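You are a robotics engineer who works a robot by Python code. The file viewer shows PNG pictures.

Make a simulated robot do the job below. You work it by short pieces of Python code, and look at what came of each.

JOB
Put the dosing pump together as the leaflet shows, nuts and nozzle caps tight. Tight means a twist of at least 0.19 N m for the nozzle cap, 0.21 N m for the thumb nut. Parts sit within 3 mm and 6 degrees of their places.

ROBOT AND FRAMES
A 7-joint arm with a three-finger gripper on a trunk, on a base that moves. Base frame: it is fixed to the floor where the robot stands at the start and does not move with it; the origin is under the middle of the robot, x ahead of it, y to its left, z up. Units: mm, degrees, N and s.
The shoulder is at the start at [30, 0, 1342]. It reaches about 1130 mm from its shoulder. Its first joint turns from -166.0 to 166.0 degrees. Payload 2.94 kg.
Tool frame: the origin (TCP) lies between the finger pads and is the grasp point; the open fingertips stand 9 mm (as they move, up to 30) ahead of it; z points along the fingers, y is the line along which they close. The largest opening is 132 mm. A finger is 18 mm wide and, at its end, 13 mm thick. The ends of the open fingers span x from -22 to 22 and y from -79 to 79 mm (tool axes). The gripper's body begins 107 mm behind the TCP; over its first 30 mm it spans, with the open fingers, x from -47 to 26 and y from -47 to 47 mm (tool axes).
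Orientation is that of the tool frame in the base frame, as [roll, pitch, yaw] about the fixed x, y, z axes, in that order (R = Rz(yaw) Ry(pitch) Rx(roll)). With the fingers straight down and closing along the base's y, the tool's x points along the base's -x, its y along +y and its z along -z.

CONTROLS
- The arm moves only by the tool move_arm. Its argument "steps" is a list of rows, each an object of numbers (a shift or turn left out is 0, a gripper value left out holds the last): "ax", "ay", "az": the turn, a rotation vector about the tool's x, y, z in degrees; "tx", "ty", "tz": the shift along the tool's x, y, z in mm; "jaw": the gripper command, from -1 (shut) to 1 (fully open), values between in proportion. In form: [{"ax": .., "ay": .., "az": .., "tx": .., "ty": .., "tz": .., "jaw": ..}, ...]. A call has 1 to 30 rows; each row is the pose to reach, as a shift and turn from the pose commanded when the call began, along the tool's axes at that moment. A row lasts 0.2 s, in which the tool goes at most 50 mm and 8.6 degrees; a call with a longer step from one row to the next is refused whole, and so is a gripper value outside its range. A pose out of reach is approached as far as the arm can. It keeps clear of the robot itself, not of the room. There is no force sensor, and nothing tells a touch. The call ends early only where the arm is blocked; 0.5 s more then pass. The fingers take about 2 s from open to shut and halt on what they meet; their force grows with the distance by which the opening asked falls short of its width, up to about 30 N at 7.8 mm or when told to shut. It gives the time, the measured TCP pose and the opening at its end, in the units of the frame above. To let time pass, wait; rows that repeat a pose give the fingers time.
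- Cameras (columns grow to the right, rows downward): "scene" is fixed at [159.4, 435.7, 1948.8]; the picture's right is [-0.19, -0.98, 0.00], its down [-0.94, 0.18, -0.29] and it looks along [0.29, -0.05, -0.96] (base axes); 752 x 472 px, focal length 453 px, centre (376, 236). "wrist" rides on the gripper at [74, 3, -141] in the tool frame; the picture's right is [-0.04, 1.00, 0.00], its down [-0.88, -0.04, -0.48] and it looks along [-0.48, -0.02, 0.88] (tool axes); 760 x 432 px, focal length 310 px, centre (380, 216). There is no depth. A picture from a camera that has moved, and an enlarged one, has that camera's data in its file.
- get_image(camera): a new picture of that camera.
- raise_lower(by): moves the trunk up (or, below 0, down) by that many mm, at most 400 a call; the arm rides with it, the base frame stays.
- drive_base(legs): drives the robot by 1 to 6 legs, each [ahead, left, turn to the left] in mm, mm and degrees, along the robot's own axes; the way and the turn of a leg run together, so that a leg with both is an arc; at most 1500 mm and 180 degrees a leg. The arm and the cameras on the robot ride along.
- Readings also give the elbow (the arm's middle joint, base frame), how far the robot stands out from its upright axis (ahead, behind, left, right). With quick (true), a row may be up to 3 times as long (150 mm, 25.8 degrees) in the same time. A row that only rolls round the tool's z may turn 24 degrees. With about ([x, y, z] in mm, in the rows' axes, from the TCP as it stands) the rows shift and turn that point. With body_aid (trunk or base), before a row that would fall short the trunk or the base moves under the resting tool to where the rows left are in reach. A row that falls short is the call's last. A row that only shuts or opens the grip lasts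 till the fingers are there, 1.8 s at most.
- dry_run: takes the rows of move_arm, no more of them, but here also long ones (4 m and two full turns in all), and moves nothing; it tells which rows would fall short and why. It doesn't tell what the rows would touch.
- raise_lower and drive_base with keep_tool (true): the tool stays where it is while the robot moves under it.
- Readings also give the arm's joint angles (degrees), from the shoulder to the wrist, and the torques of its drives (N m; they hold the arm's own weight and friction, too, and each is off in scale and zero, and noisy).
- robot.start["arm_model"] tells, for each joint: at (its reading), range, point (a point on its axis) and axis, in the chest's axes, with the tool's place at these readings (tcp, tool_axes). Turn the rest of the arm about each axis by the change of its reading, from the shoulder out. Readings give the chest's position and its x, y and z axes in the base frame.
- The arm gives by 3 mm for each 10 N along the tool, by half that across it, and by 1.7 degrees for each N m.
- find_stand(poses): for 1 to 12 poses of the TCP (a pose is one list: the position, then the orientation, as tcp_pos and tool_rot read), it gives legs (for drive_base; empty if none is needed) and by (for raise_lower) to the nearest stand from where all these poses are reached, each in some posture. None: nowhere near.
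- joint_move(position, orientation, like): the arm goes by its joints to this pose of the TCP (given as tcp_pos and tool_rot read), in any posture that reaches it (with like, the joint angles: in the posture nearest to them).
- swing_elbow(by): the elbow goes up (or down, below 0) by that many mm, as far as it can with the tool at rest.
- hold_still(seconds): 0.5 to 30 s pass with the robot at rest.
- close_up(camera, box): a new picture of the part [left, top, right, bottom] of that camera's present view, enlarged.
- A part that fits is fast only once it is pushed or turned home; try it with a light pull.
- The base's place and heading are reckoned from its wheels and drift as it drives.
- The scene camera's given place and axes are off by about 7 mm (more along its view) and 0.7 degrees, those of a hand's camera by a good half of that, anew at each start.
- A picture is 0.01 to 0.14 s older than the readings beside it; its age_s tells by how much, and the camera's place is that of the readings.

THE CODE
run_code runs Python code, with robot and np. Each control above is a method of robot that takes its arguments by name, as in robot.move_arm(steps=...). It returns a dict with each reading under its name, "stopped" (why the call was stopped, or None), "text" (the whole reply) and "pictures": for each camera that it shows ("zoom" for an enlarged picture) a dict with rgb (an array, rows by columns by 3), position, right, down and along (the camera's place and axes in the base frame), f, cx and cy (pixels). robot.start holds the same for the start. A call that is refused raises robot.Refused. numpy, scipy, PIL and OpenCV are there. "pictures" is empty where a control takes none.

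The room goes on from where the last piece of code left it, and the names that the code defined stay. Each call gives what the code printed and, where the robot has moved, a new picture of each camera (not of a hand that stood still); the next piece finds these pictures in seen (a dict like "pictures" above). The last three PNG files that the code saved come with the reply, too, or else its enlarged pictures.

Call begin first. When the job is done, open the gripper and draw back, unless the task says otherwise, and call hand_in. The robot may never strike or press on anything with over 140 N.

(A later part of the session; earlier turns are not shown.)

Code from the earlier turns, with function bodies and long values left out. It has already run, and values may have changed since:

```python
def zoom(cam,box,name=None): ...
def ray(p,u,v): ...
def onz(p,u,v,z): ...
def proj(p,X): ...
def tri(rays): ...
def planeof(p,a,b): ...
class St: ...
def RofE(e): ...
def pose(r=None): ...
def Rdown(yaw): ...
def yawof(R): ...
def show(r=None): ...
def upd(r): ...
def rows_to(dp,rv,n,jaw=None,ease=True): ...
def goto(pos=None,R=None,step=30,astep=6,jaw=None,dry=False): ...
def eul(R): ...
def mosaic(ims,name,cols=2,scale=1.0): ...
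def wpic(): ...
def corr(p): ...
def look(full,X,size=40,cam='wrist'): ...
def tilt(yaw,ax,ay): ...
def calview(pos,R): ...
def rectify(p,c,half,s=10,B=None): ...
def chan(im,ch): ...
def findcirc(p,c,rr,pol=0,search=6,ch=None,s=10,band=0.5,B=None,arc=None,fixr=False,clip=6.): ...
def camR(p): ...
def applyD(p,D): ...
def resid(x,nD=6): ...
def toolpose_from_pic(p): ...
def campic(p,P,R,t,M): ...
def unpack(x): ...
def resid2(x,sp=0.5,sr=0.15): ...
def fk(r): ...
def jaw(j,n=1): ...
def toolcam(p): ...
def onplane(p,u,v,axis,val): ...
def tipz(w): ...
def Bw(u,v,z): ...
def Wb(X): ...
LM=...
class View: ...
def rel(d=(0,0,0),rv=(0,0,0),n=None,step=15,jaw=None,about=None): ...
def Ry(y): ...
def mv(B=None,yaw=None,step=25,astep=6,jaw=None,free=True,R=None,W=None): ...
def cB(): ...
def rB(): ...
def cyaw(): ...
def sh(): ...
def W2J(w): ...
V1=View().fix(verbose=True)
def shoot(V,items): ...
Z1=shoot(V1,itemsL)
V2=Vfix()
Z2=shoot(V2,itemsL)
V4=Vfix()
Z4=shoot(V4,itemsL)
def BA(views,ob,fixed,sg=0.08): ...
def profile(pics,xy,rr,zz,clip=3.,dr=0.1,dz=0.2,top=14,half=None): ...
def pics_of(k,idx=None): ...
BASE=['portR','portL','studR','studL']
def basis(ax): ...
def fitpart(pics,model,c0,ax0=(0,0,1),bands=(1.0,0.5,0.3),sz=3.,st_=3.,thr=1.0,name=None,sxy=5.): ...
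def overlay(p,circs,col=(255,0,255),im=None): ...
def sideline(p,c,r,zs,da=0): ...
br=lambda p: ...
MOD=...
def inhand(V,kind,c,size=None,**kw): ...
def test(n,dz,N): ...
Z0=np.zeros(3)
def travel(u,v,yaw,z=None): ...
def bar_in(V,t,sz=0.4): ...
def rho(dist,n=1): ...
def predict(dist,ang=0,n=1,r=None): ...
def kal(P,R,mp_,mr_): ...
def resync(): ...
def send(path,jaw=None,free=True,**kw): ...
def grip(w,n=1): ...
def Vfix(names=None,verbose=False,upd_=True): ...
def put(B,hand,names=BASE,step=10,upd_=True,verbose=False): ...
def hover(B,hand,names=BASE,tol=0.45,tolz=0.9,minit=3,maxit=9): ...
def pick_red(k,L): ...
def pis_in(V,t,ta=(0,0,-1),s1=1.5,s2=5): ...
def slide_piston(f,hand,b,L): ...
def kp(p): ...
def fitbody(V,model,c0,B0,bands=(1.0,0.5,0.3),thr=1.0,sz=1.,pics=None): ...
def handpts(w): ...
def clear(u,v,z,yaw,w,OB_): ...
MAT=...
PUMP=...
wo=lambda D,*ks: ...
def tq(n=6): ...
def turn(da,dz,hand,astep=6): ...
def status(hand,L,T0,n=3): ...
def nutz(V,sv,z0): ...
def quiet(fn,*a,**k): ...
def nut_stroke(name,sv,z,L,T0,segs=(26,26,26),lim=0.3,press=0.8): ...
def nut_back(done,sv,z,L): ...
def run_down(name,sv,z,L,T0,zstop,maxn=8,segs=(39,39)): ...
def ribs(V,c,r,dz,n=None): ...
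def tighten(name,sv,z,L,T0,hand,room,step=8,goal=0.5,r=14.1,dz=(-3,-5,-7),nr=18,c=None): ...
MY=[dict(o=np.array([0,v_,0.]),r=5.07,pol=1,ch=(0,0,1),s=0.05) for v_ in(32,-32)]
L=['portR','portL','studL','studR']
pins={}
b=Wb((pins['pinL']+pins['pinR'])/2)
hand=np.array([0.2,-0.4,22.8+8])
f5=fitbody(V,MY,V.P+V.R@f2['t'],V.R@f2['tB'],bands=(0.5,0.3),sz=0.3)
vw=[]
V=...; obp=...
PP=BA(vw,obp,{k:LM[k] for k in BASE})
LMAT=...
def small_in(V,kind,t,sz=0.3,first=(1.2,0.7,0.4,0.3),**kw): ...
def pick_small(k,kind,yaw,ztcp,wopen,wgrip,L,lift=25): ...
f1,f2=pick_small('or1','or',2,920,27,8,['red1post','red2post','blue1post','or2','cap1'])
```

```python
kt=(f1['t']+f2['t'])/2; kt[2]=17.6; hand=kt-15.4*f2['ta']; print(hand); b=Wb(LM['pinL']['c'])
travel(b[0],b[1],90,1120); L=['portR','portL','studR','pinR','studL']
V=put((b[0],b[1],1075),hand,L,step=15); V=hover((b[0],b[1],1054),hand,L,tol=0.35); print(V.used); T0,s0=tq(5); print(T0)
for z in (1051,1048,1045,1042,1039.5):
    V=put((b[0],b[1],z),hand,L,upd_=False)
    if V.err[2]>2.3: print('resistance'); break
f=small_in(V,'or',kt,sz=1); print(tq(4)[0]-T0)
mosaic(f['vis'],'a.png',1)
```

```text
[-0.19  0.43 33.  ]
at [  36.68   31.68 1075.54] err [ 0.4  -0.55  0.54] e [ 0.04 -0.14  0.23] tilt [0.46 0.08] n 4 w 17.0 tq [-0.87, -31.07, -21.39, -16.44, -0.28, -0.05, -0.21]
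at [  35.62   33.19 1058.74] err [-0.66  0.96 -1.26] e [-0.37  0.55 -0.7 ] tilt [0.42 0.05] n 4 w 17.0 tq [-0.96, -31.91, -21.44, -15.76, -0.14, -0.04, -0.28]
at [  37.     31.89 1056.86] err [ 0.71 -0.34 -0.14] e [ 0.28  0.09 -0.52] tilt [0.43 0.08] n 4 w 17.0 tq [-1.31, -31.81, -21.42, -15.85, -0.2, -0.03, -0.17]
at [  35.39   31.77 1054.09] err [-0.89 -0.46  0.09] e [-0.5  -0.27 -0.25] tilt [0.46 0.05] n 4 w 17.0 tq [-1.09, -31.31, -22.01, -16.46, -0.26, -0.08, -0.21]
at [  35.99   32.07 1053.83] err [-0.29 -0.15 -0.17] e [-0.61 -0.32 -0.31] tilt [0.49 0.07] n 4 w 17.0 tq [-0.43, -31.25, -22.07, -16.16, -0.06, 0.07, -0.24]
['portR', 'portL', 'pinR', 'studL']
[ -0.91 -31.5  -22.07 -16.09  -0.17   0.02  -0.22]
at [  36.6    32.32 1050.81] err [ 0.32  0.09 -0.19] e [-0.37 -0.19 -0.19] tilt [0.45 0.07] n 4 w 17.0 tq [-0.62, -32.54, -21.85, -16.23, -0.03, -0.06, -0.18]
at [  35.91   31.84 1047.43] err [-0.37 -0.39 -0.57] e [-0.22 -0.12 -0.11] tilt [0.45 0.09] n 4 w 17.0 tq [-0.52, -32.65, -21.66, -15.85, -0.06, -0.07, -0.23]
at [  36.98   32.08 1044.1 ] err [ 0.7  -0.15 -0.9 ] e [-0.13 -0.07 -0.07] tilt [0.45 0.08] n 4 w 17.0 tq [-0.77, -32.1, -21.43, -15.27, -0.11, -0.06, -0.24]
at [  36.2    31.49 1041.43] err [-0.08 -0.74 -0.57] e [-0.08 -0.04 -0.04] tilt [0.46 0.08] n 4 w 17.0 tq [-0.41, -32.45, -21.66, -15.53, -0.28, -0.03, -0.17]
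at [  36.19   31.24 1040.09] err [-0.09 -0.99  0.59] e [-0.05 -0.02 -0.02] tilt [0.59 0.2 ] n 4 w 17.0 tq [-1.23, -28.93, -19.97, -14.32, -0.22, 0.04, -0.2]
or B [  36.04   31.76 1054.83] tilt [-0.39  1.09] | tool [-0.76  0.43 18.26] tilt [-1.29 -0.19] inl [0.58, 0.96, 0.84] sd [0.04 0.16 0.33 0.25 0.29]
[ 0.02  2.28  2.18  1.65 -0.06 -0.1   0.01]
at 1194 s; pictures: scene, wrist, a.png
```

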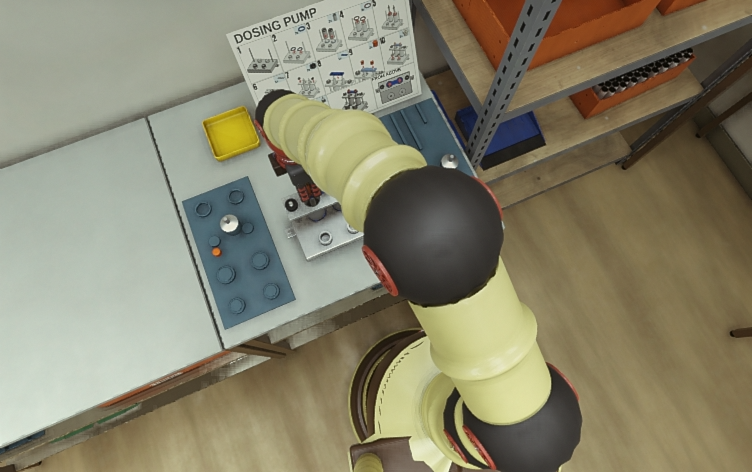

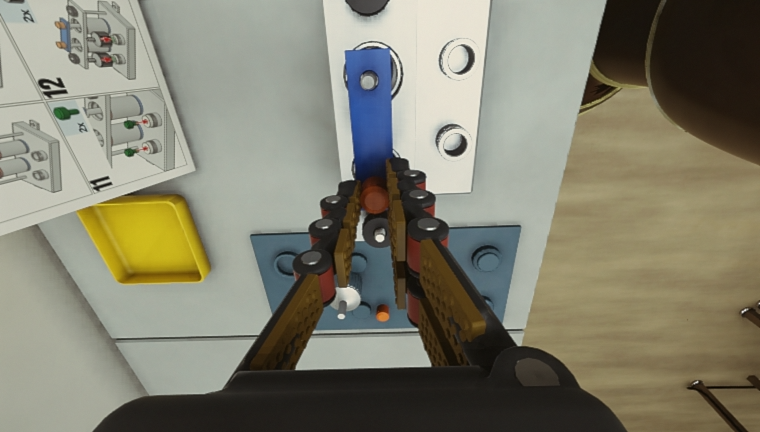

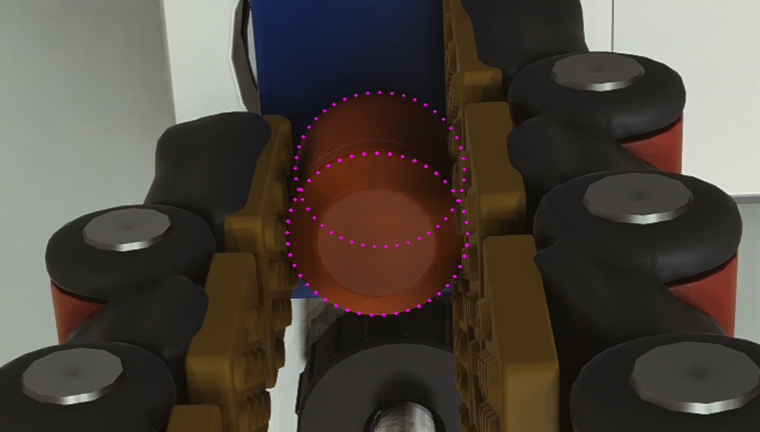

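```python
def yokez(V):
    p=V.z(Bw(36,0,1039.3),60); return p
for z in (1038,1036.5,1035,1033.5):
    V=put((b[0],b[1],z),hand,L,upd_=False); f=small_in(V,'or',kt,sz=1); print('   dT',tq(2)[0]-T0)
mosaic(f['vis'],'a.png',1)
```

```text
at [  36.54   31.48 1040.12] err [ 0.26 -0.75  2.12] e [-0.03 -0.01 -0.01] tilt [0.53 0.13] n 4 w 17.0 tq [0.01, -26.92, -18.15, -13.69, -0.33, -0.05, -0.23]
or B [  36.38   31.96 1054.97] tilt [-0.39  1.1 ] | tool [-0.7   0.45 18.14] tilt [-1.23 -0.13] inl [0.58, 0.94, 0.84] sd [0.04 0.17 0.35 0.26 0.29]
   dT [ 0.43  3.6   3.17  2.43 -0.19 -0.12 -0.  ]
at [  37.03   31.41 1040.09] err [ 0.75 -0.82  3.59] e [-0.02 -0.01 -0.01] tilt [0.51 0.2 ] n 4 w 17.0 tq [-1.1, -24.65, -17.07, -12.82, -0.3, -0.42, -0.18]
or B [  36.94   31.99 1054.71] tilt [-0.14  1.16] | tool [-0.82  0.4  18.37] tilt [-1.36 -0.36] inl [0.58, 0.96, 0.84] sd [0.04 0.16 0.33 0.25 0.29]
   dT [ 0.02  6.53  5.45  3.22 -0.06 -0.52  0.  ]
at [  37.25   31.59 1040.12] err [ 0.97 -0.64  5.12] e [-0.01 -0.01 -0.01] tilt [0.44 0.15] n 4 w 17.0 tq [0.11, -23.27, -15.62, -12.31, -0.39, -0.62, -0.26]
or B [  37.18   32.19 1054.75] tilt [-0.01  1.28] | tool [-0.83  0.39 18.37] tilt [-1.44 -0.42] inl [0.66, 0.91, 0.82] sd [0.04 0.15 0.32 0.23 0.29]
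   dT [ 0.15  8.08  6.55  4.35 -0.05 -0.49 -0.03]
at [  37.47   31.76 1040.23] err [ 1.19 -0.47  6.73] e [-0.01 -0.   -0.  ] tilt [0.35 0.25] n 4 w 17.0 tq [-1.33, -20.52, -13.16, -10.17, -0.15, -0.62, -0.18]
or B [  37.42   32.33 1054.87] tilt [0.05 1.14] | tool [-0.82  0.4  18.36] tilt [-1.39 -0.39] inl [0.61, 0.91, 0.84] sd [0.04 0.16 0.33 0.25 0.29]
   dT [ 0.2  10.34  9.12  6.48  0.05 -0.61  0.01]
at 1200 s; pictures: scene, wrist, a.png
```

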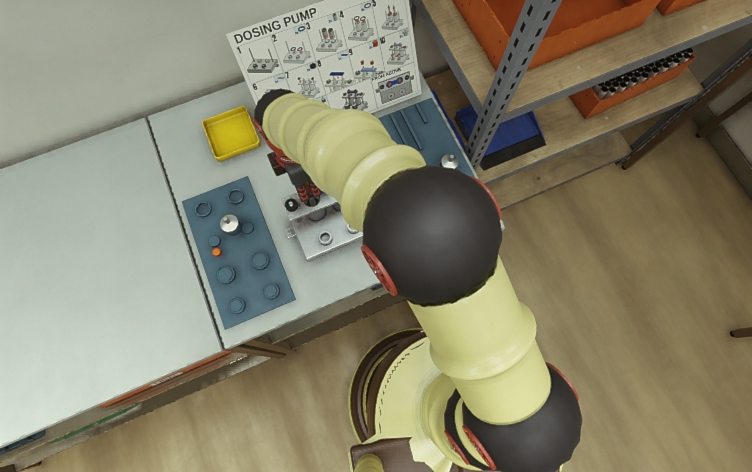

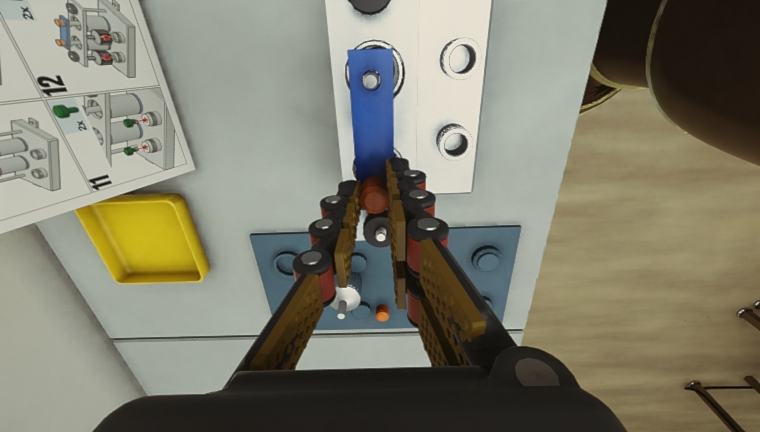

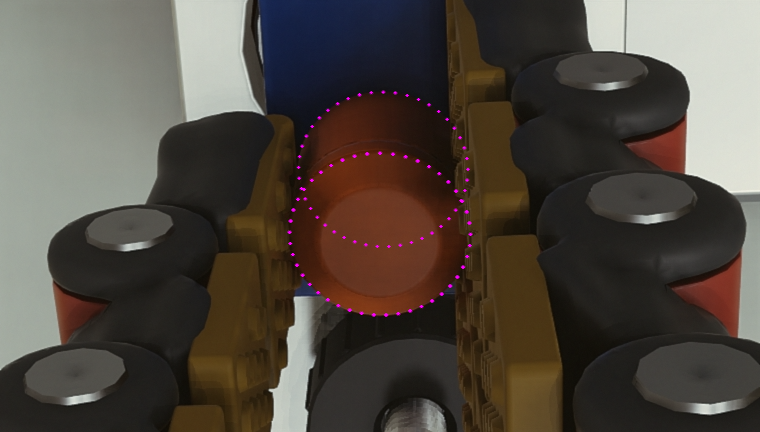

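```python
V=put((b[0],b[1],1039.3),hand,L,upd_=False); fa=small_in(V,'or',kt,sz=1); pa=zoom('wrist',[310,150,436,222])
V=put((b[0],b[1],1043.3),hand,L,upd_=False); fb=small_in(V,'or',kt,sz=1); pb=zoom('wrist',[310,150,436,222]); print('   dT',tq(10)[0]-T0)
mosaic([br(pa),br(pb)],'a.png',2)
```

```text
at [  36.98   32.13 1040.11] err [ 0.7  -0.1   0.81] e [-0. -0. -0.] tilt [0.39 0.12] n 4 w 17.0 tq [-1.58, -27.69, -18.21, -13.13, -0.09, 0.13, -0.21]
or B [  36.93   32.75 1054.73] tilt [0.1  1.32] | tool [-0.84  0.38 18.39] tilt [-1.44 -0.49] inl [0.6, 0.91, 0.84] sd [0.04 0.15 0.32 0.24 0.29]
at [  36.27   32.54 1041.01] err [-0.01  0.31 -2.29] e [-0. -0. -0.] tilt [0.28 0.14] n 4 w 17.0 tq [-0.57, -32.78, -22.58, -15.75, -0.1, 0.11, -0.22]
or B [  36.24   33.17 1055.61] tilt [0.19 1.31] | tool [-0.86  0.38 18.4 ] tilt [-1.45 -0.47] inl [0.64, 0.91, 0.84] sd [0.04 0.16 0.33 0.25 0.29]
   dT [-0.02 -0.74 -0.04  0.2   0.03  0.04 -0.  ]
at 1206 s; pictures: scene, wrist, a.png
```

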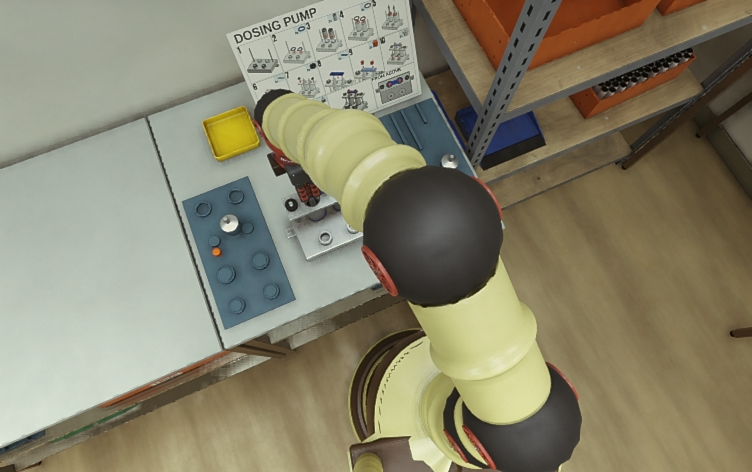

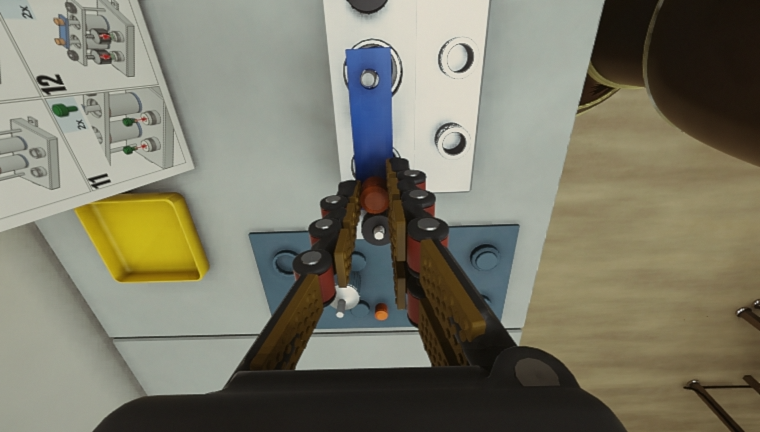

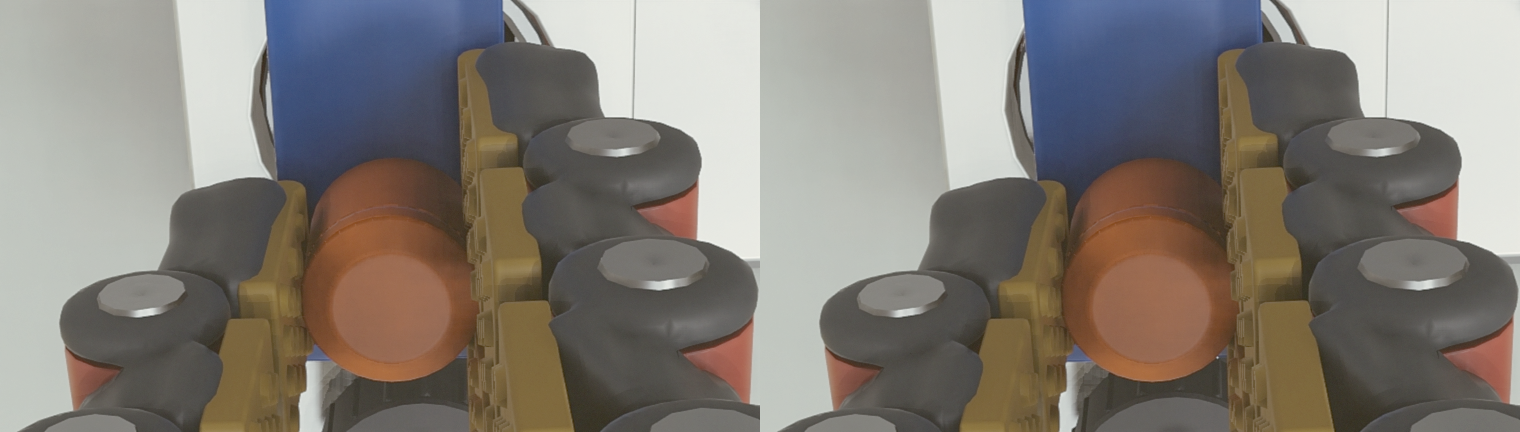

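```python
V=put((b[0],b[1]-0.6,1040.0),hand,L,upd_=False); grip(27); mv(cB()+[0,0,40],step=8); V=Vfix(L)
fL=inhand(V,'or',Bw(b[0],b[1],1054.7),bands=(1,0.5,0.3),sz=0.5,thr=0.5); del LM['pinL']; SAFE=1118
f1,f2=pick_small('or2','or',19,920,27,8,['red1post','red2post','blue1post','blue2post','cap1']); del LMAT['or2']
```

```text
at [  36.09   32.39 1040.4 ] err [-0.19  0.76  0.4 ] e [-0. -0. -0.] tilt [0.3  0.08] n 4 w 17.0 tq [-0.76, -29.91, -20.52, -14.78, -0.17, -0.21, -0.23]
or B [  35.34   32.84 1054.34] tilt [0.05 1.28] | tool [-2.11  1.49 56.98] tilt [-1.48 -0.29] inl [0.69, 1.0, 1.0] sd [0.04 0.12 0.31 0.2  0.25]
at [ 42.83 288.5  999.13] err [-0.36  2.25 -0.87] e [-0.1   0.6  -0.23] tilt [-0.2  -0.16] n 4 w 27.0 tq [-0.81, -41.94, -23.81, -15.38, -0.14, -0.08, -0.17]
at [ 44.7  284.28 945.2 ] err [ 1.51 -1.97  0.2 ] e [ 0.75 -0.96  0.1 ] tilt [-0.25 -0.14] n 4 w 27.0 tq [-0.73, -42.89, -23.36, -14.46, -0.12, -0.04, -0.21]
['red1post', 'red2post', 'cap1', 'or2']
at [ 41.77 284.37 922.27] err [-1.42 -1.87 -0.73] e [-0.88 -1.21 -0.46] tilt [-0.22 -0.12] n 4 w 27.0 tq [-0.63, -43.28, -23.57, -14.37, -0.05, 0.02, -0.23]
at [ 42.26 286.49 920.43] err [-0.93  0.25  0.43] e [-1.23 -0.54  0.05] tilt [-0.18 -0.15] n 4 w 27.0 tq [-0.94, -42.42, -23.53, -14.88, -0.09, 0.01, -0.2]
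at [ 43.28 285.57 920.35] err [ 0.09 -0.68  0.35] e [-0.85 -0.93  0.3 ] tilt [-0.19 -0.13] n 4 w 27.0 tq [-1.38, -42.67, -24.04, -15.13, -0.2, 0.12, -0.19]
at [ 43.49 285.98 920.3 ] err [ 0.3  -0.27  0.3 ] e [-0.41 -0.9   0.46] tilt [-0.17 -0.13] n 4 w 27.0 tq [-0.77, -43.69, -23.57, -14.15, -0.11, -0.03, -0.2]
or B [ 43.19 286.24 902.39] tilt [-0.09 -0.06] | tool [ 0.14  0.36 17.91] tilt [ 0.31 -0.09] inl [0.61, 1.0, 1.0] sd [0.1  0.06 0.21 0.24 0.23]
cmd [ 43.88 286.89 919.83] 19.0 read-cmd [ 1.09 -0.4   0.47] rot [-0.03 -0.04 -0.11] w 16.9 J7 14.7 tq [-0.66, -43.0, -23.9, -14.2, -0.13, 0.05, -0.2]
or B [ 43.08 286.45 902.38] tilt [ 0.21 -0.48] | tool [ 0.1   0.37 17.98] tilt [ 0.27 -0.6 ] inl [0.33, 0.85, 0.84] sd [0.1  0.07 0.23 0.29 0.28]
or B [ 43.38 285.93 925.27] tilt [0.84 0.62] | tool [-0.18  0.55 18.24] tilt [-0.68  0.24] inl [0.61, 0.72, 0.86] sd [0.11 0.05 0.25 0.26 0.29]
at 1221 s; pictures: scene, wrist, a.png
```

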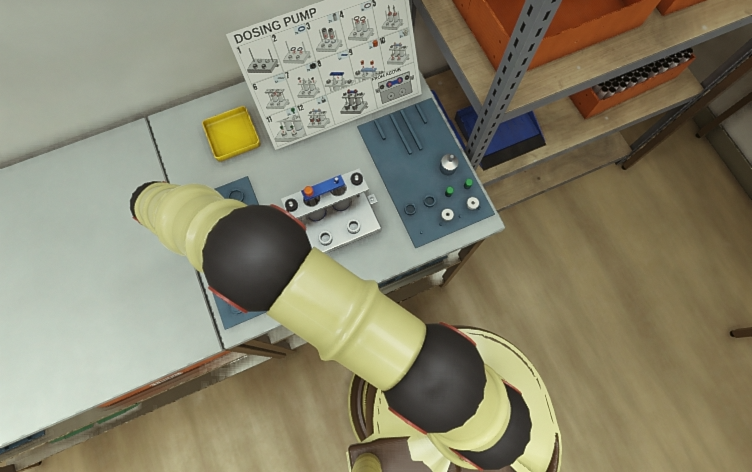

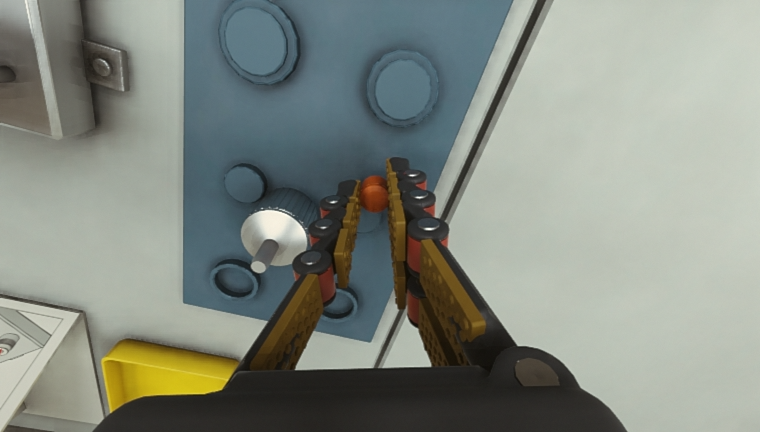

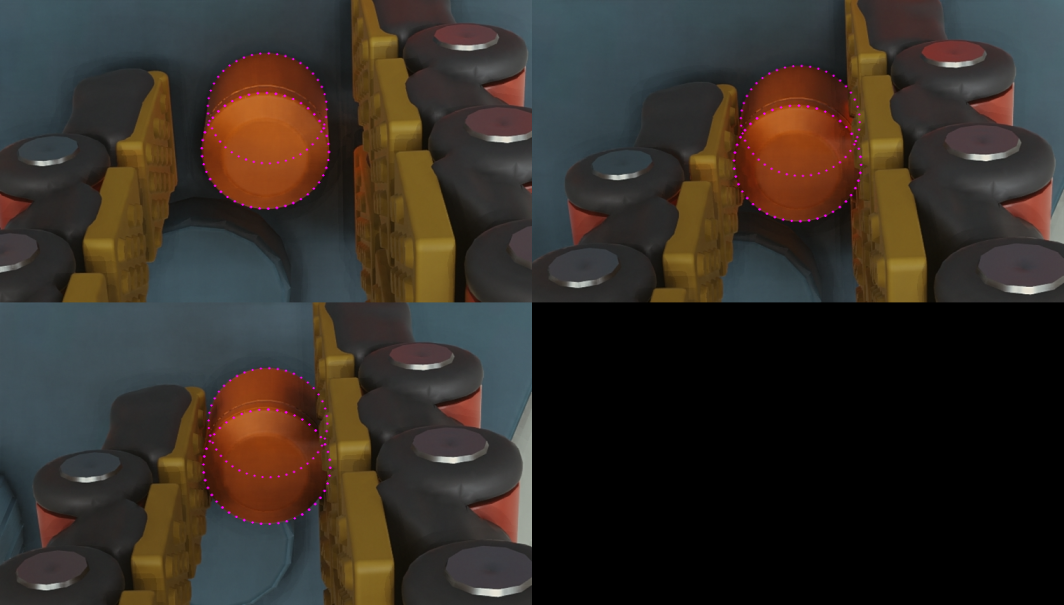

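```python
kt=(f1['t']+f2['t'])/2; kt[2]=18.0; hand=kt-15.4*(f1['ta']+f2['ta'])/2; print(hand); L=['portR','portL','studR','studL']
travel(36,0,0,1125); mv((36,-62,1118),-90); V=Vfix(L,True)
g=V.circ(LM['pinR']['c'],3.0,0,search=2.5,band=0.25,clip=3); print('pinR',Wb(g['c']),g['r'],g['inl'],'was',Wb(LM['pinR']['c'])); assert g['inl']>0.75; b=Wb(g['c'])
V=put((b[0],b[1],1075),hand,L,step=15); V=hover((b[0],b[1],1054),hand,L,tol=0.35); print(V.used); T0,s0=tq(5); print(T0)
for z in (1051,1048,1045,1042,1039.5):
    V=put((b[0],b[1],z),hand,L,upd_=False)
    if V.err[2]>2.3: print('resistance'); break
f=small_in(V,'or',kt,sz=1); print(tq(4)[0]-T0)
mosaic(f['vis'],'a.png',1)
```

```text
[ 0.01  0.51 33.4 ]
  miss studR (np.float64(3.02), np.float64(0.21), np.float64(0.28))
  miss studL None
  fix ['portR', 'portL'] e [ 0.57  0.23 -0.21  0.1  -0.05  0.36] maxres 0.8
pinR [  36.36  -32.26 1052.28] 2.989439750549199 0.8166666666666667 was [  36.46  -32.39 1052.28]
at [  35.07  -30.55 1074.9 ] err [-1.29  1.71 -0.1 ] e [-0.7   0.88 -0.06] tilt [0.01 0.06] n 3 w 16.9 tq [-0.77, -30.69, -21.3, -16.28, -0.07, -0.03, -0.24]
at [  36.8   -31.14 1059.6 ] err [ 0.45  1.13 -0.4 ] e [ 0.23  0.77 -0.27] tilt [-0.01  0.17] n 3 w 16.9 tq [-0.96, -31.41, -21.29, -15.57, -0.11, -0.06, -0.3]
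at [  36.12  -32.6  1057.43] err [-0.24 -0.33  0.43] e [-0.04  0.14  0.16] tilt [-0.02  0.24] n 3 w 16.9 tq [-0.25, -31.55, -22.05, -16.36, -0.16, -0.08, -0.11]
at [  36.29  -32.62 1053.93] err [-0.07 -0.35 -0.07] e [-0.08 -0.21  0.04] tilt [-0.01  0.18] n 3 w 16.9 tq [-0.78, -31.83, -21.74, -15.84, -0.14, -0.08, -0.25]
at [  36.05  -32.47 1053.74] err [-0.3  -0.2  -0.26] e [-0.29 -0.33 -0.15] tilt [0.02 0.18] n 3 w 16.9 tq [-1.34, -30.44, -22.2, -16.41, -0.13, 0.06, -0.16]
at [  37.11  -31.74 1053.93] err [ 0.75  0.53 -0.07] e [ 0.3   0.1  -0.16] tilt [-0.    0.18] n 3 w 16.9 tq [-1.11, -30.73, -21.83, -16.11, -0.24, -0.03, -0.21]
at [  37.42  -31.92 1054.32] err [1.06 0.35 0.32] e [1.04 0.32 0.12] tilt [0.01 0.2 ] n 3 w 16.9 tq [-0.4, -31.5, -22.17, -15.71, -0.18, 0.1, -0.28]
at [  36.79  -31.8  1054.71] err [0.43 0.46 0.71] e [1.11 0.59 0.65] tilt [0.01 0.18] n 3 w 16.9 tq [-1.26, -31.2, -21.45, -16.11, -0.18, -0.03, -0.28]
at [  36.26  -31.96 1054.25] err [-0.1   0.31  0.25] e [0.76 0.64 0.68] tilt [-0.02  0.25] n 3 w 16.9 tq [-0.74, -31.57, -21.28, -15.74, -0.09, -0.07, -0.28]
['portR', 'portL', 'studR']
[ -0.99 -31.   -21.67 -16.06  -0.13   0.    -0.21]
at [  35.9   -31.81 1051.4 ] err [-0.46  0.45  0.4 ] e [0.46 0.39 0.41] tilt [-0.05  0.19] n 3 w 16.9 tq [-0.81, -31.84, -21.37, -15.53, -0.11, -0.09, -0.26]
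at [  35.96  -31.66 1047.82] err [-0.4   0.61 -0.18] e [0.27 0.23 0.24] tilt [-0.03  0.17] n 3 w 16.9 tq [-0.48, -31.99, -21.58, -15.8, 0.04, -0.07, -0.28]
at [  36.    -31.38 1045.84] err [-0.36  0.88  0.84] e [0.16 0.14 0.15] tilt [-0.03  0.16] n 3 w 16.9 tq [-1.14, -31.04, -21.8, -15.38, 0.0, -0.04, -0.18]
at [  35.86  -31.16 1043.46] err [-0.5   1.1   1.46] e [0.1  0.08 0.09] tilt [-0.01  0.19] n 3 w 16.9 tq [-0.66, -31.66, -21.39, -15.41, -0.09, -0.1, -0.2]
at [  36.2   -31.8  1040.52] err [-0.15  0.47  1.02] e [0.06 0.05 0.05] tilt [-0.1   0.15] n 3 w 16.9 tq [-1.28, -29.78, -21.22, -15.82, -0.15, -0.31, -0.2]
or B [  36.02  -32.54 1054.66] tilt [-0.72 -1.33] | tool [-0.69  0.3  19.25] tilt [-1.18 -0.82] inl [0.6, 0.96, 0.84] sd [0.05 0.15 0.33 0.22 0.3 ]
[ 0.11  0.54  0.74  0.61  0.17 -0.3  -0.01]
at 1242 s; pictures: scene, wrist, a.png
```

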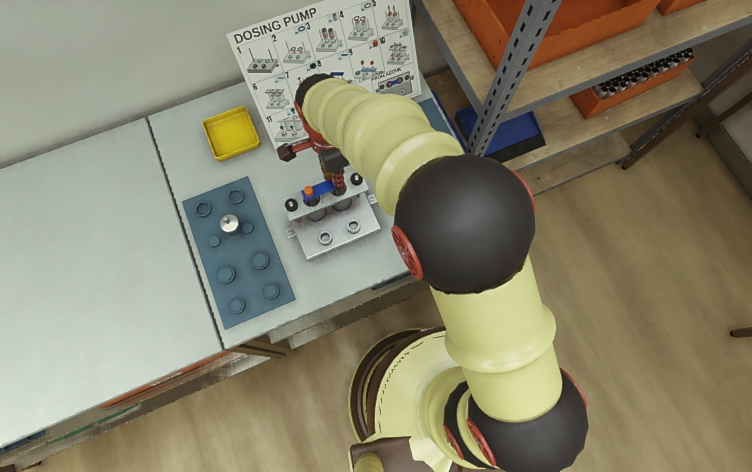

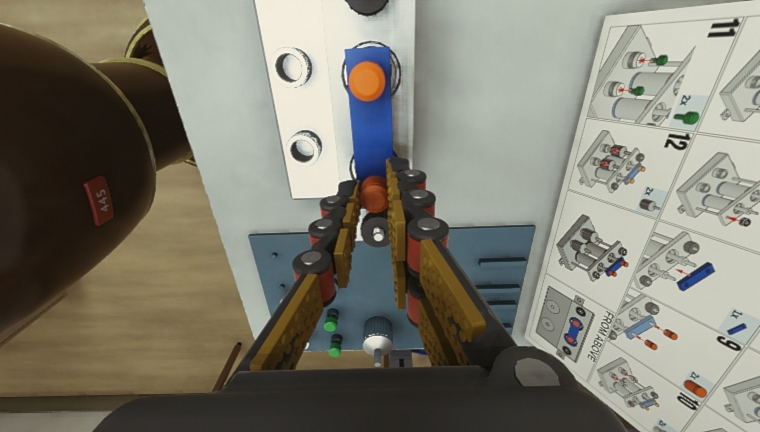

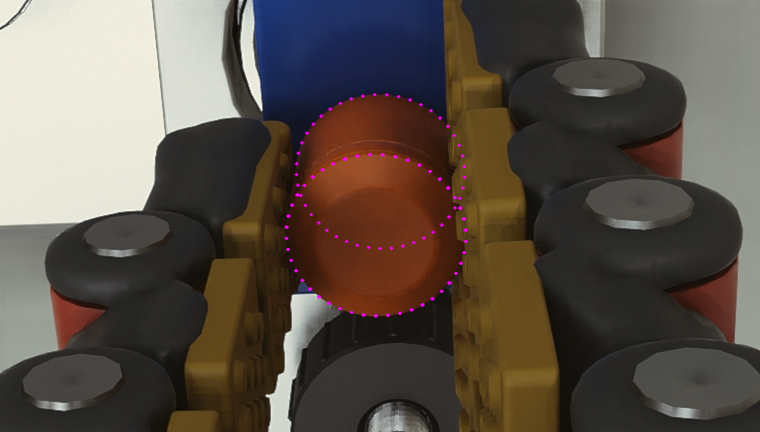

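```python
import inspect
print(cB(), cyaw(), b, hand, L)
print(MOD)
print(LM.keys())
```

```text
[  35.79  -32.43 1072.85] -90.05714123625043 [  36.36  -32.26 1052.28] [ 0.01  0.51 33.4 ] ['portR', 'portL', 'studR', 'studL']
{'blue': [{'r': 21.94, 'dz': -0.75, 'pol': -1, 'ch': (-1, 0, 1)}, {'r': 15.5, 'dz': -1.2, 'pol': 1, 'ch': (-1, 0, 1), 'arc': [(-70, 70)]}], 'red': [{'r': 24.93, 'dz': -0.7, 'pol': -1, 'ch': (1, -0.8, 0)}, {'r': 19.1, 'dz': -1.2, 'pol': 1, 'ch': (1, -0.8, 0), 'arc': [(-70, 70)]}], 'bar': [{'r': 18.07, 'dz': 0, 'pol': -1}, {'r': 16.52, 'dz': 0, 'pol': 1}, {'r': 21.4, 'dz': -80.10000000000001, 'pol': 0, 'arc': [(-80, 80)]}], 'redo': [{'r': 24.93, 'dz': -0.7, 'pol': -1, 'ch': (1, -0.8, 0)}], 'pis': [{'r': 2.97, 'dz': 0, 'pol': 0}, {'r': 9.95, 'dz': -21.05, 'pol': 0, 'arc': [(-130, 130)]}, {'r': 14.92, 'dz': -82.7, 'pol': -1, 'arc': [(-140, 140)]}, {'r': 15, 'dz': -125.2, 'pol': 0, 'arc': [(-75, 75)]}], 'nut': [{'r': 13.45, 'dz': 0, 'pol': -1, 'ch': (1, 0, 0)}, {'r': 5.4, 'dz': 0, 'pol': 1, 'ch': (1, 0, 0)}], 'or': [{'r': 8.96, 'dz': 0, 'pol': -1, 'ch': (0, 1, 0), 'arc': [(-100, 100)]}, {'r': 8.96, 'dz': 0, 'pol': -1, 'ch': (1, 0, -1), 'arc': [(110, 250)]}, {'r': 9.0, 'dz': -15.4, 'pol': -1, 'ch': (1, 0, -1), 'arc': [(-75, 75)]}]}
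dict_keys(['portR', 'portL', 'studR', 'studL', 'blue1post', 'blue2post', 'red1post', 'red2post', 'cap1', 'cap2', 'seat1', 'seat2', 'gr1', 'gr2', 'barR', 'barL', 'pinR'])
at 1242 s; pictures: none, as the robot has not moved
```

```python
for z in (1038,1036.5,1035,1033.5):
    V=put((b[0],b[1],z),hand,L,upd_=False); print(z,'dT',tq(2)[0]-T0)
V=put((b[0],b[1],1039.3),hand,L,upd_=False); print('dT',tq(2)[0]-T0)
p1=V.z(Bw(36,-25,1040),90)
V=put((b[0],b[1],1043),hand,L,upd_=False); print('dT',tq(3)[0]-T0)
p2=V.z(Bw(36,-25,1040),90)
mosaic([br(p1),br(p2)],'a.png',2,0.8)
```

```text
at [  36.27  -31.71 1040.48] err [-0.09  0.55  2.48] e [0.04 0.04 0.04] tilt [-0.17  0.14] n 3 w 16.9 tq [-1.49, -27.73, -19.33, -15.04, 0.0, -0.51, -0.17]
1038 dT [-0.11  2.16  1.85  1.32  0.18 -0.4  -0.03]
at [  36.39  -31.88 1040.39] err [0.04 0.38 3.89] e [0.03 0.03 0.03] tilt [-0.13  0.15] n 3 w 16.9 tq [-0.94, -25.38, -17.09, -13.33, -0.02, -0.48, -0.22]
1036.5 dT [-0.02  5.27  3.92  2.71  0.04 -0.54 -0.03]
at [  36.47  -31.93 1040.51] err [0.11 0.34 5.51] e [0.03 0.02 0.02] tilt [-0.08  0.19] n 3 w 16.9 tq [-0.45, -23.89, -16.41, -12.9, -0.13, -0.68, -0.27]
1035 dT [ 0.27  6.3   4.89  3.45 -0.09 -0.69 -0.  ]
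at [  36.76  -31.96 1040.55] err [0.41 0.3  7.05] e [0.02 0.02 0.02] tilt [-0.1   0.19] n 3 w 16.9 tq [-1.59, -22.16, -13.84, -10.94, -0.08, -0.78, -0.28]
1033.5 dT [-0.03  8.8   7.06  4.62  0.16 -0.85  0.  ]
at [  36.52  -31.66 1040.54] err [0.16 0.6  1.24] e [0.01 0.01 0.01] tilt [-0.07  0.14] n 3 w 16.9 tq [-0.96, -30.32, -20.37, -14.72, -0.09, -0.17, -0.29]
dT [ 0.13  0.75  1.45  1.68 -0.02  0.11 -0.01]
at [  35.24  -31.16 1042.35] err [-1.12  1.11 -0.65] e [0.01 0.01 0.01] tilt [-0.05  0.1 ] n 3 w 16.9 tq [-1.44, -31.5, -22.29, -16.25, -0.06, 0.03, -0.16]
dT [-0.25 -0.99 -0.97 -0.55  0.19 -0.13  0.01]
at 1251 s; pictures: scene, wrist, a.png
```

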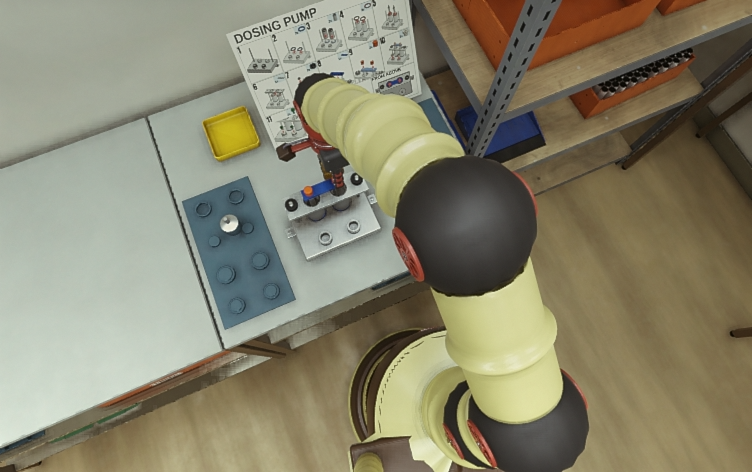

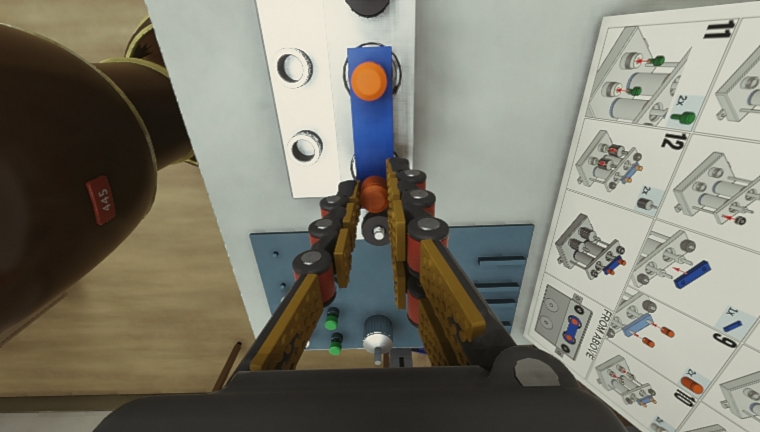

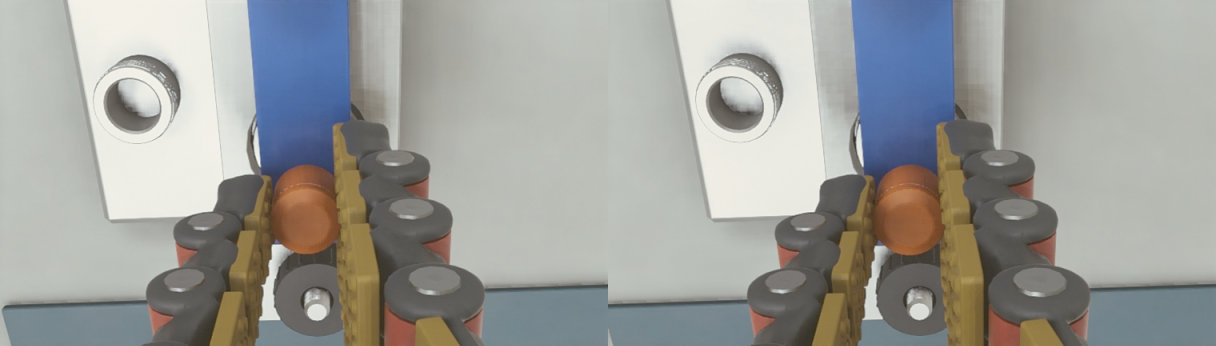

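```python
V=put((b[0],b[1],1046),hand,L,upd_=False); print('dT',tq(3)[0]-T0)
p3=V.z(Bw(36,-25,1043),90)
V=put((b[0],b[1],1042),hand,L,upd_=False); print('dT',tq(2)[0]-T0)
V=put((b[0],b[1],1038.5),hand,L,upd_=False); print('dT',tq(2)[0]-T0)
V=put((b[0],b[1],1036),hand,L,upd_=False); print('dT',tq(2)[0]-T0)
V=put((b[0],b[1],1039.8),hand,L,upd_=False); print('dT',tq(2)[0]-T0)
p4=V.z(Bw(36,-25,1040),90)
mosaic([br(p3),br(p4)],'a.png',2,0.8)
```

```text
at [  35.85  -30.83 1046.58] err [-0.5   1.43  0.58] e [0. 0. 0.] tilt [-0.04  0.03] n 3 w 16.9 tq [-1.2, -31.44, -22.12, -16.59, 0.05, -0.15, -0.21]
dT [ 0.01 -0.9  -0.76 -0.46  0.22 -0.18 -0.04]
at [  35.76  -30.68 1043.01] err [-0.6   1.59  1.01] e [0. 0. 0.] tilt [-0.06  0.02] n 3 w 16.9 tq [-1.12, -32.52, -22.38, -16.46, 0.23, -0.13, -0.26]
dT [-0.15 -0.72 -0.72 -0.53  0.22 -0.1  -0.06]
at [  35.72  -30.57 1041.53] err [-0.64  1.7   3.03] e [0. 0. 0.] tilt [-0.06  0.01] n 3 w 16.9 tq [-1.31, -28.47, -19.83, -14.73, 0.25, -0.36, -0.3]
dT [-0.24  2.49  1.64  1.12  0.33 -0.37  0.01]
at [  36.54  -31.16 1040.48] err [0.19 1.1  4.48] e [0. 0. 0.] tilt [-0.09  0.17] n 3 w 16.9 tq [-1.73, -25.31, -17.57, -13.44, 0.08, -0.78, -0.23]
dT [-0.32  5.87  4.26  2.25  0.24 -0.87  0.  ]
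at [  36.6   -31.15 1040.61] err [0.24 1.12 0.81] e [0. 0. 0.] tilt [-0.22  0.16] n 3 w 16.9 tq [-1.5, -30.47, -21.48, -16.0, -0.09, -0.3, -0.23]
dT [ 0.29 -0.82  0.22  0.38  0.03 -0.08 -0.03]
at 1259 s; pictures: scene, wrist, a.png
```

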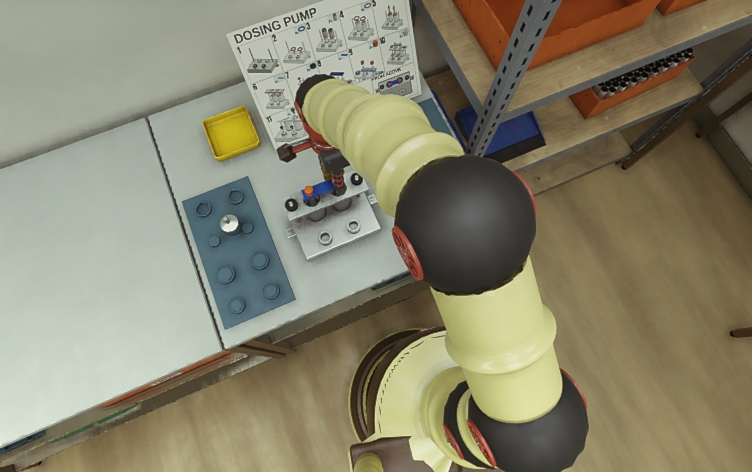

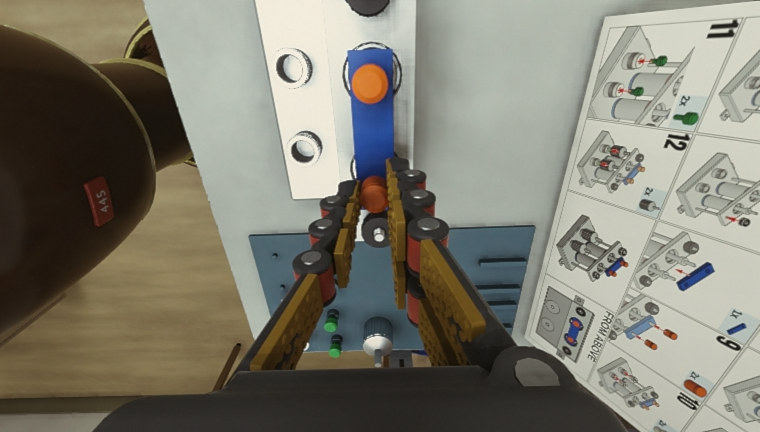

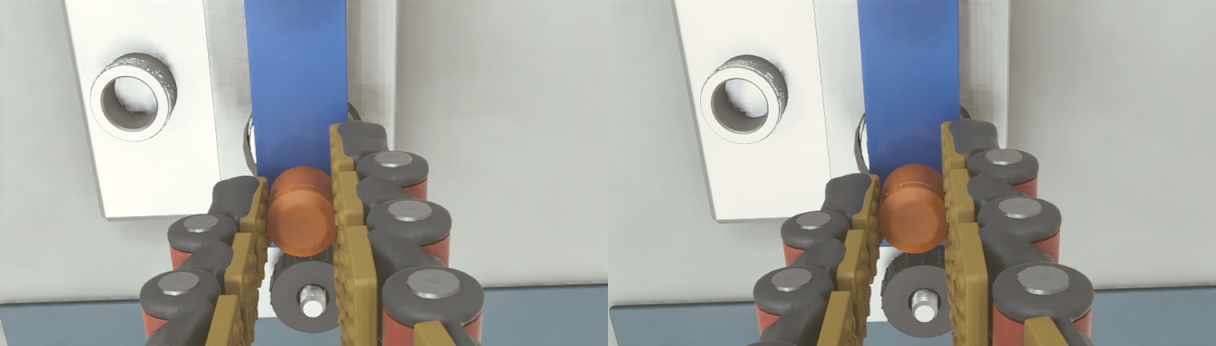

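```python
grip(27); sh(); mv(cB()+[0,0,45],step=8); del LM['pinR']
V=Vfix(L,verbose=True)
pa=V.z(Bw(36,0,1045),140)
mosaic([br(pa)],'a.png',1,1)
r=robot.close_up(camera='wrist',box=[520,0,760,220]); 
from PIL import Image
Image.fromarray(r['pictures']['zoom']['rgb']).rotate(90,expand=True).save('b.png')
r=robot.close_up(camera='wrist',box=[520,200,760,432]); 
Image.fromarray(r['pictures']['zoom']['rgb']).rotate(90,expand=True).save('c.png')
```

```text
cmd [  35.85  -32.38 1073.2 ] -90.1 read-cmd [0.81 0.53 0.1 ] rot [ 0.03  0.1  -0.1 ] w 26.8 J7 94.1 tq [-1.09, -31.18, -21.61, -16.18, -0.12, -0.07, -0.24]
  miss studL None
  fix ['portR', 'portL', 'studR'] e [ 0.76  0.97  0.61 -0.04 -0.04  0.06] maxres 1.0
at 1262 s; pictures: scene, wrist, a.png, b.png, c.png
```

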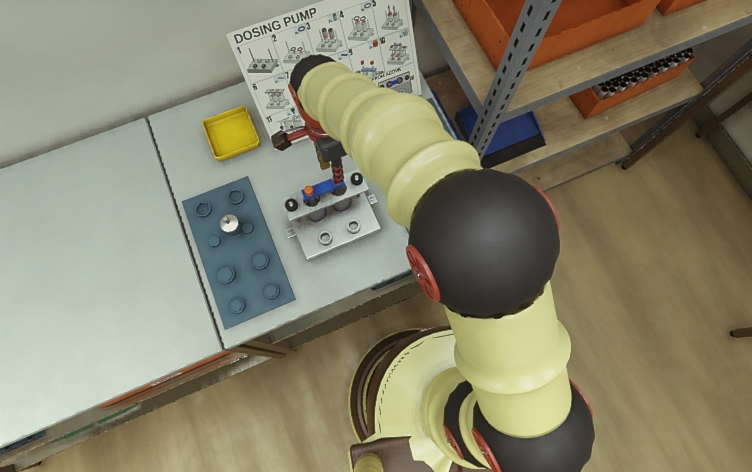

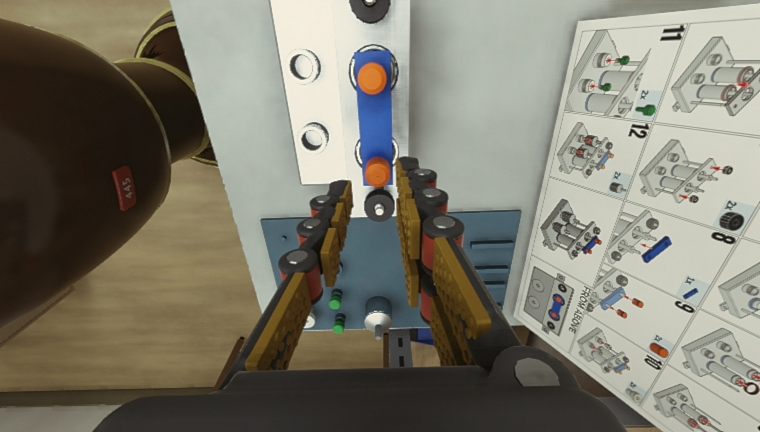

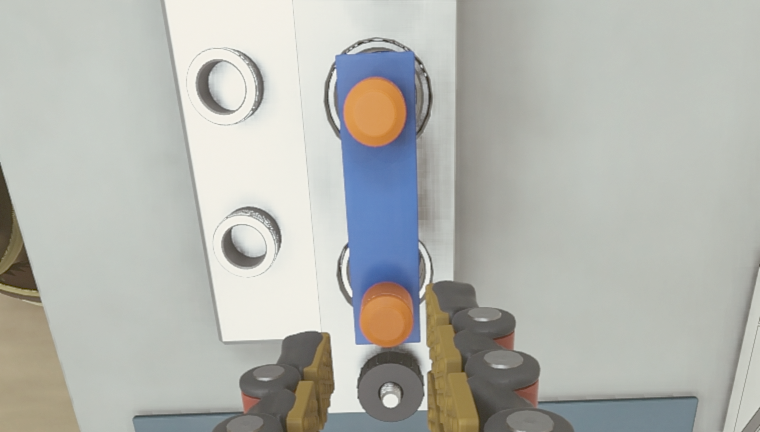

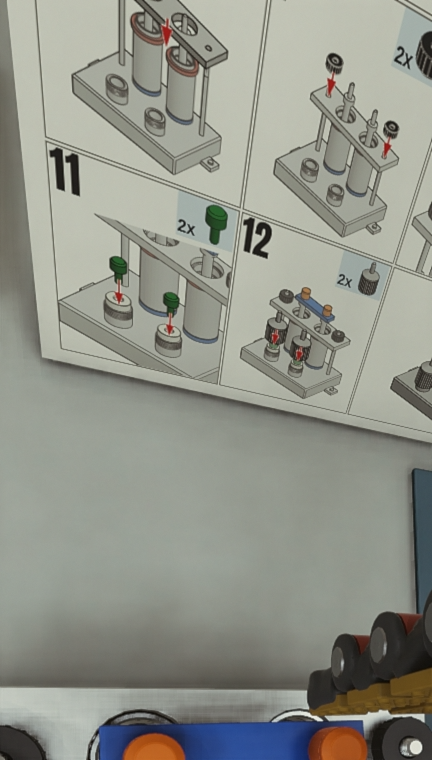

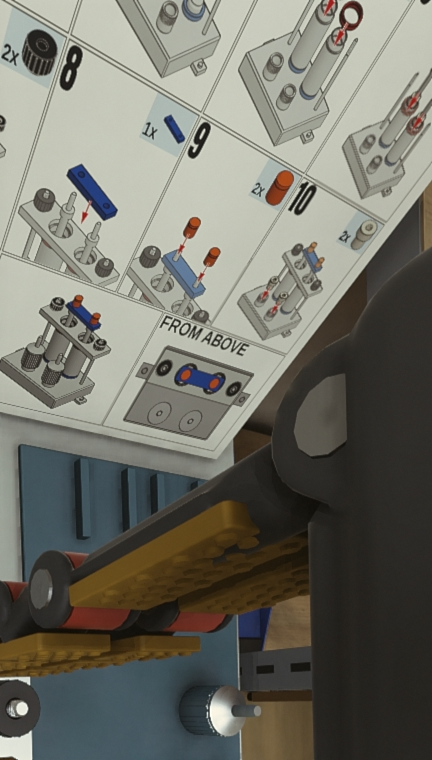

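```python
print(PUMP); print(MAT); print(LMAT)
print({k:(np.round(Wb(v['c']),2),{a:b_ for a,b_ in v.items() if a!='c'}) for k,v in LM.items()})
```

```text
{'plate': (8.5, 64.5, -95, 95, 992, 1002), 'barL': (36.4, 32.4, 21.5, 917, 986), 'barR': (36.4, -32.5, 21.5, 917, 986), 'redL': (36.5, 32.5, 25, 986, 992), 'redR': (36.5, -33.2, 25, 986, 992), 'rodL': (36.3, 32.2, 6, 997, 1023), 'colL': (36.3, 32.2, 10, 1023, 1031), 'pinL': (36.3, 32.2, 4, 1031, 1052), 'studL': (36, 78, 4, 911, 1024.3), 'rodR': (36.3, -32.2, 6, 997, 1023), 'colR': (36.3, -32.2, 10, 1023, 1031), 'pinR': (36.3, -32.2, 4, 1031, 1052), 'studR': (36, -78, 4, 911, 1024.3)}
{'ringA': (-41, -184.8, 15, 887, 896), 'ringB': (-41, -237.8, 15, 887, 896), 'cap2': (23.9, -320.8, 21.7, 887, 930), 'cap2t': (23.9, -320.8, 5, 930, 952), 'gr1': (-40.9, -290.8, 9, 887, 915.4), 'gr2': (-40.9, -343.8, 9, 887, 915.4), 'seat1': (-94.6, -258.6, 14, 887, 909.4), 'seat2': (-92.3, -329.1, 14, 887, 909.4), 'railA': (93, 225, -254, -246, 887, 896), 'railB': (93, 225, -283, -275, 887, 896), 'base': (-66, 66, -105, 105, 884, 911), 'post': (20, 100, -470, -405, 0, 2000), 'peg0': (-109, np.float64(-184.8), 4, 887, 894), 'peg1': (-109, np.float64(-237.8), 4, 887, 894), 'peg2': (-109, np.float64(-290.8), 4, 887, 894), 'peg3': (-109, np.float64(-343.8), 4, 887, 894)}
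{'cap1': (90.3, 231.9, 21.7, 887, 930), 'cap1t': (90.3, 231.9, 5, 930, 952.4), 'r1': (-16, 199.9, 23.5, 887, 899.5), 'r2': (-16, 284.8, 23.5, 887, 899.5), 's1': (164, 200, 20, 887, 895), 's2': (164, 285, 20, 887, 895), 'd1': (np.float64(73.32189012370895), np.float64(199.87949016333434), 14.5, 887, np.float64(894.930117978533)), 'd2': (np.float64(73.3607379653159), np.float64(284.64069233007336), 14.5, 887, np.float64(894.7482119419171))}
{'portR': (array([-36. , -36. , 932.5]), {'r': 11.52, 'pol': 1}), 'portL': (array([-36. ,  36. , 932.5]), {'r': 11.52, 'pol': 1}), 'studR': (array([  36. ,  -78. , 1024.3]), {'r': 2.99, 'pol': -1}), 'studL': (array([  36. ,   78. , 1024.3]), {'r': 2.99, 'pol': -1}), 'blue1post': (array([-95.91, 199.88, 899.56]), {'r': np.float64(12.780582627937408), 'pol': -1, 'ch': None, 's': 0.08, 'band': 0.35}), 'blue2post': (array([-95.89, 284.78, 899.54]), {'r': np.float64(12.786830999745499), 'pol': -1, 'ch': None, 's': 0.08, 'band': 0.35}), 'red1post': (array([-15.97, 199.85, 899.48]), {'r': np.float64(15.73175156028513), 'pol': -1, 'ch': None, 's': 0.08, 'band': 0.35}), 'red2post': (array([-15.98, 284.75, 899.53]), {'r': np.float64(15.741195677078805), 'pol': -1, 'ch': None, 's': 0.08, 'band': 0.35}), 'cap1': (array([ 90.27, 231.94, 952.36]), {'r': np.float64(4.017278743628559), 'pol': -1, 'ch': None, 's': 0.08, 'band': 0.35}), 'cap2': (array([  23.89, -320.83,  952.24]), {'r': np.float64(4.009214904220467), 'pol': -1, 'ch': None, 's': 0.08, 'band': 0.35}), 'seat1': (array([ -94.56, -258.56,  908.9 ]), {'r': np.float64(13.979165100441179), 'pol': -1, 'ch': None, 's': 0.08, 'band': 0.35}), 'seat2': (array([ -92.27, -329.06,  908.82]), {'r': np.float64(13.977199218260616), 'pol': -1, 'ch': None, 's': 0.08, 'band': 0.35}), 'gr1': (array([ -40.9 , -290.79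,  915.33]), {'r': np.float64(6.984775980566839), 'pol': -1, 'ch': (0, 1, 0), 's': 0.08, 'band': 0.35}), 'gr2': (array([ -40.88, -343.75,  915.3 ]), {'r': np.float64(6.981052069189845), 'pol': -1, 'ch': (0, 1, 0), 's': 0.08, 'band': 0.35}), 'barR': (array([ 36.36, -32.57, 997.3 ]), {'r': 18.07, 'pol': -1, 's': 0.1, 'band': 0.3}), 'barL': (array([ 36.42,  32.38, 997.3 ]), {'r': 18.07, 'pol': -1, 's': 0.1, 'band': 0.3})}
at 1262 s; pictures: none, as the robot has not moved
```

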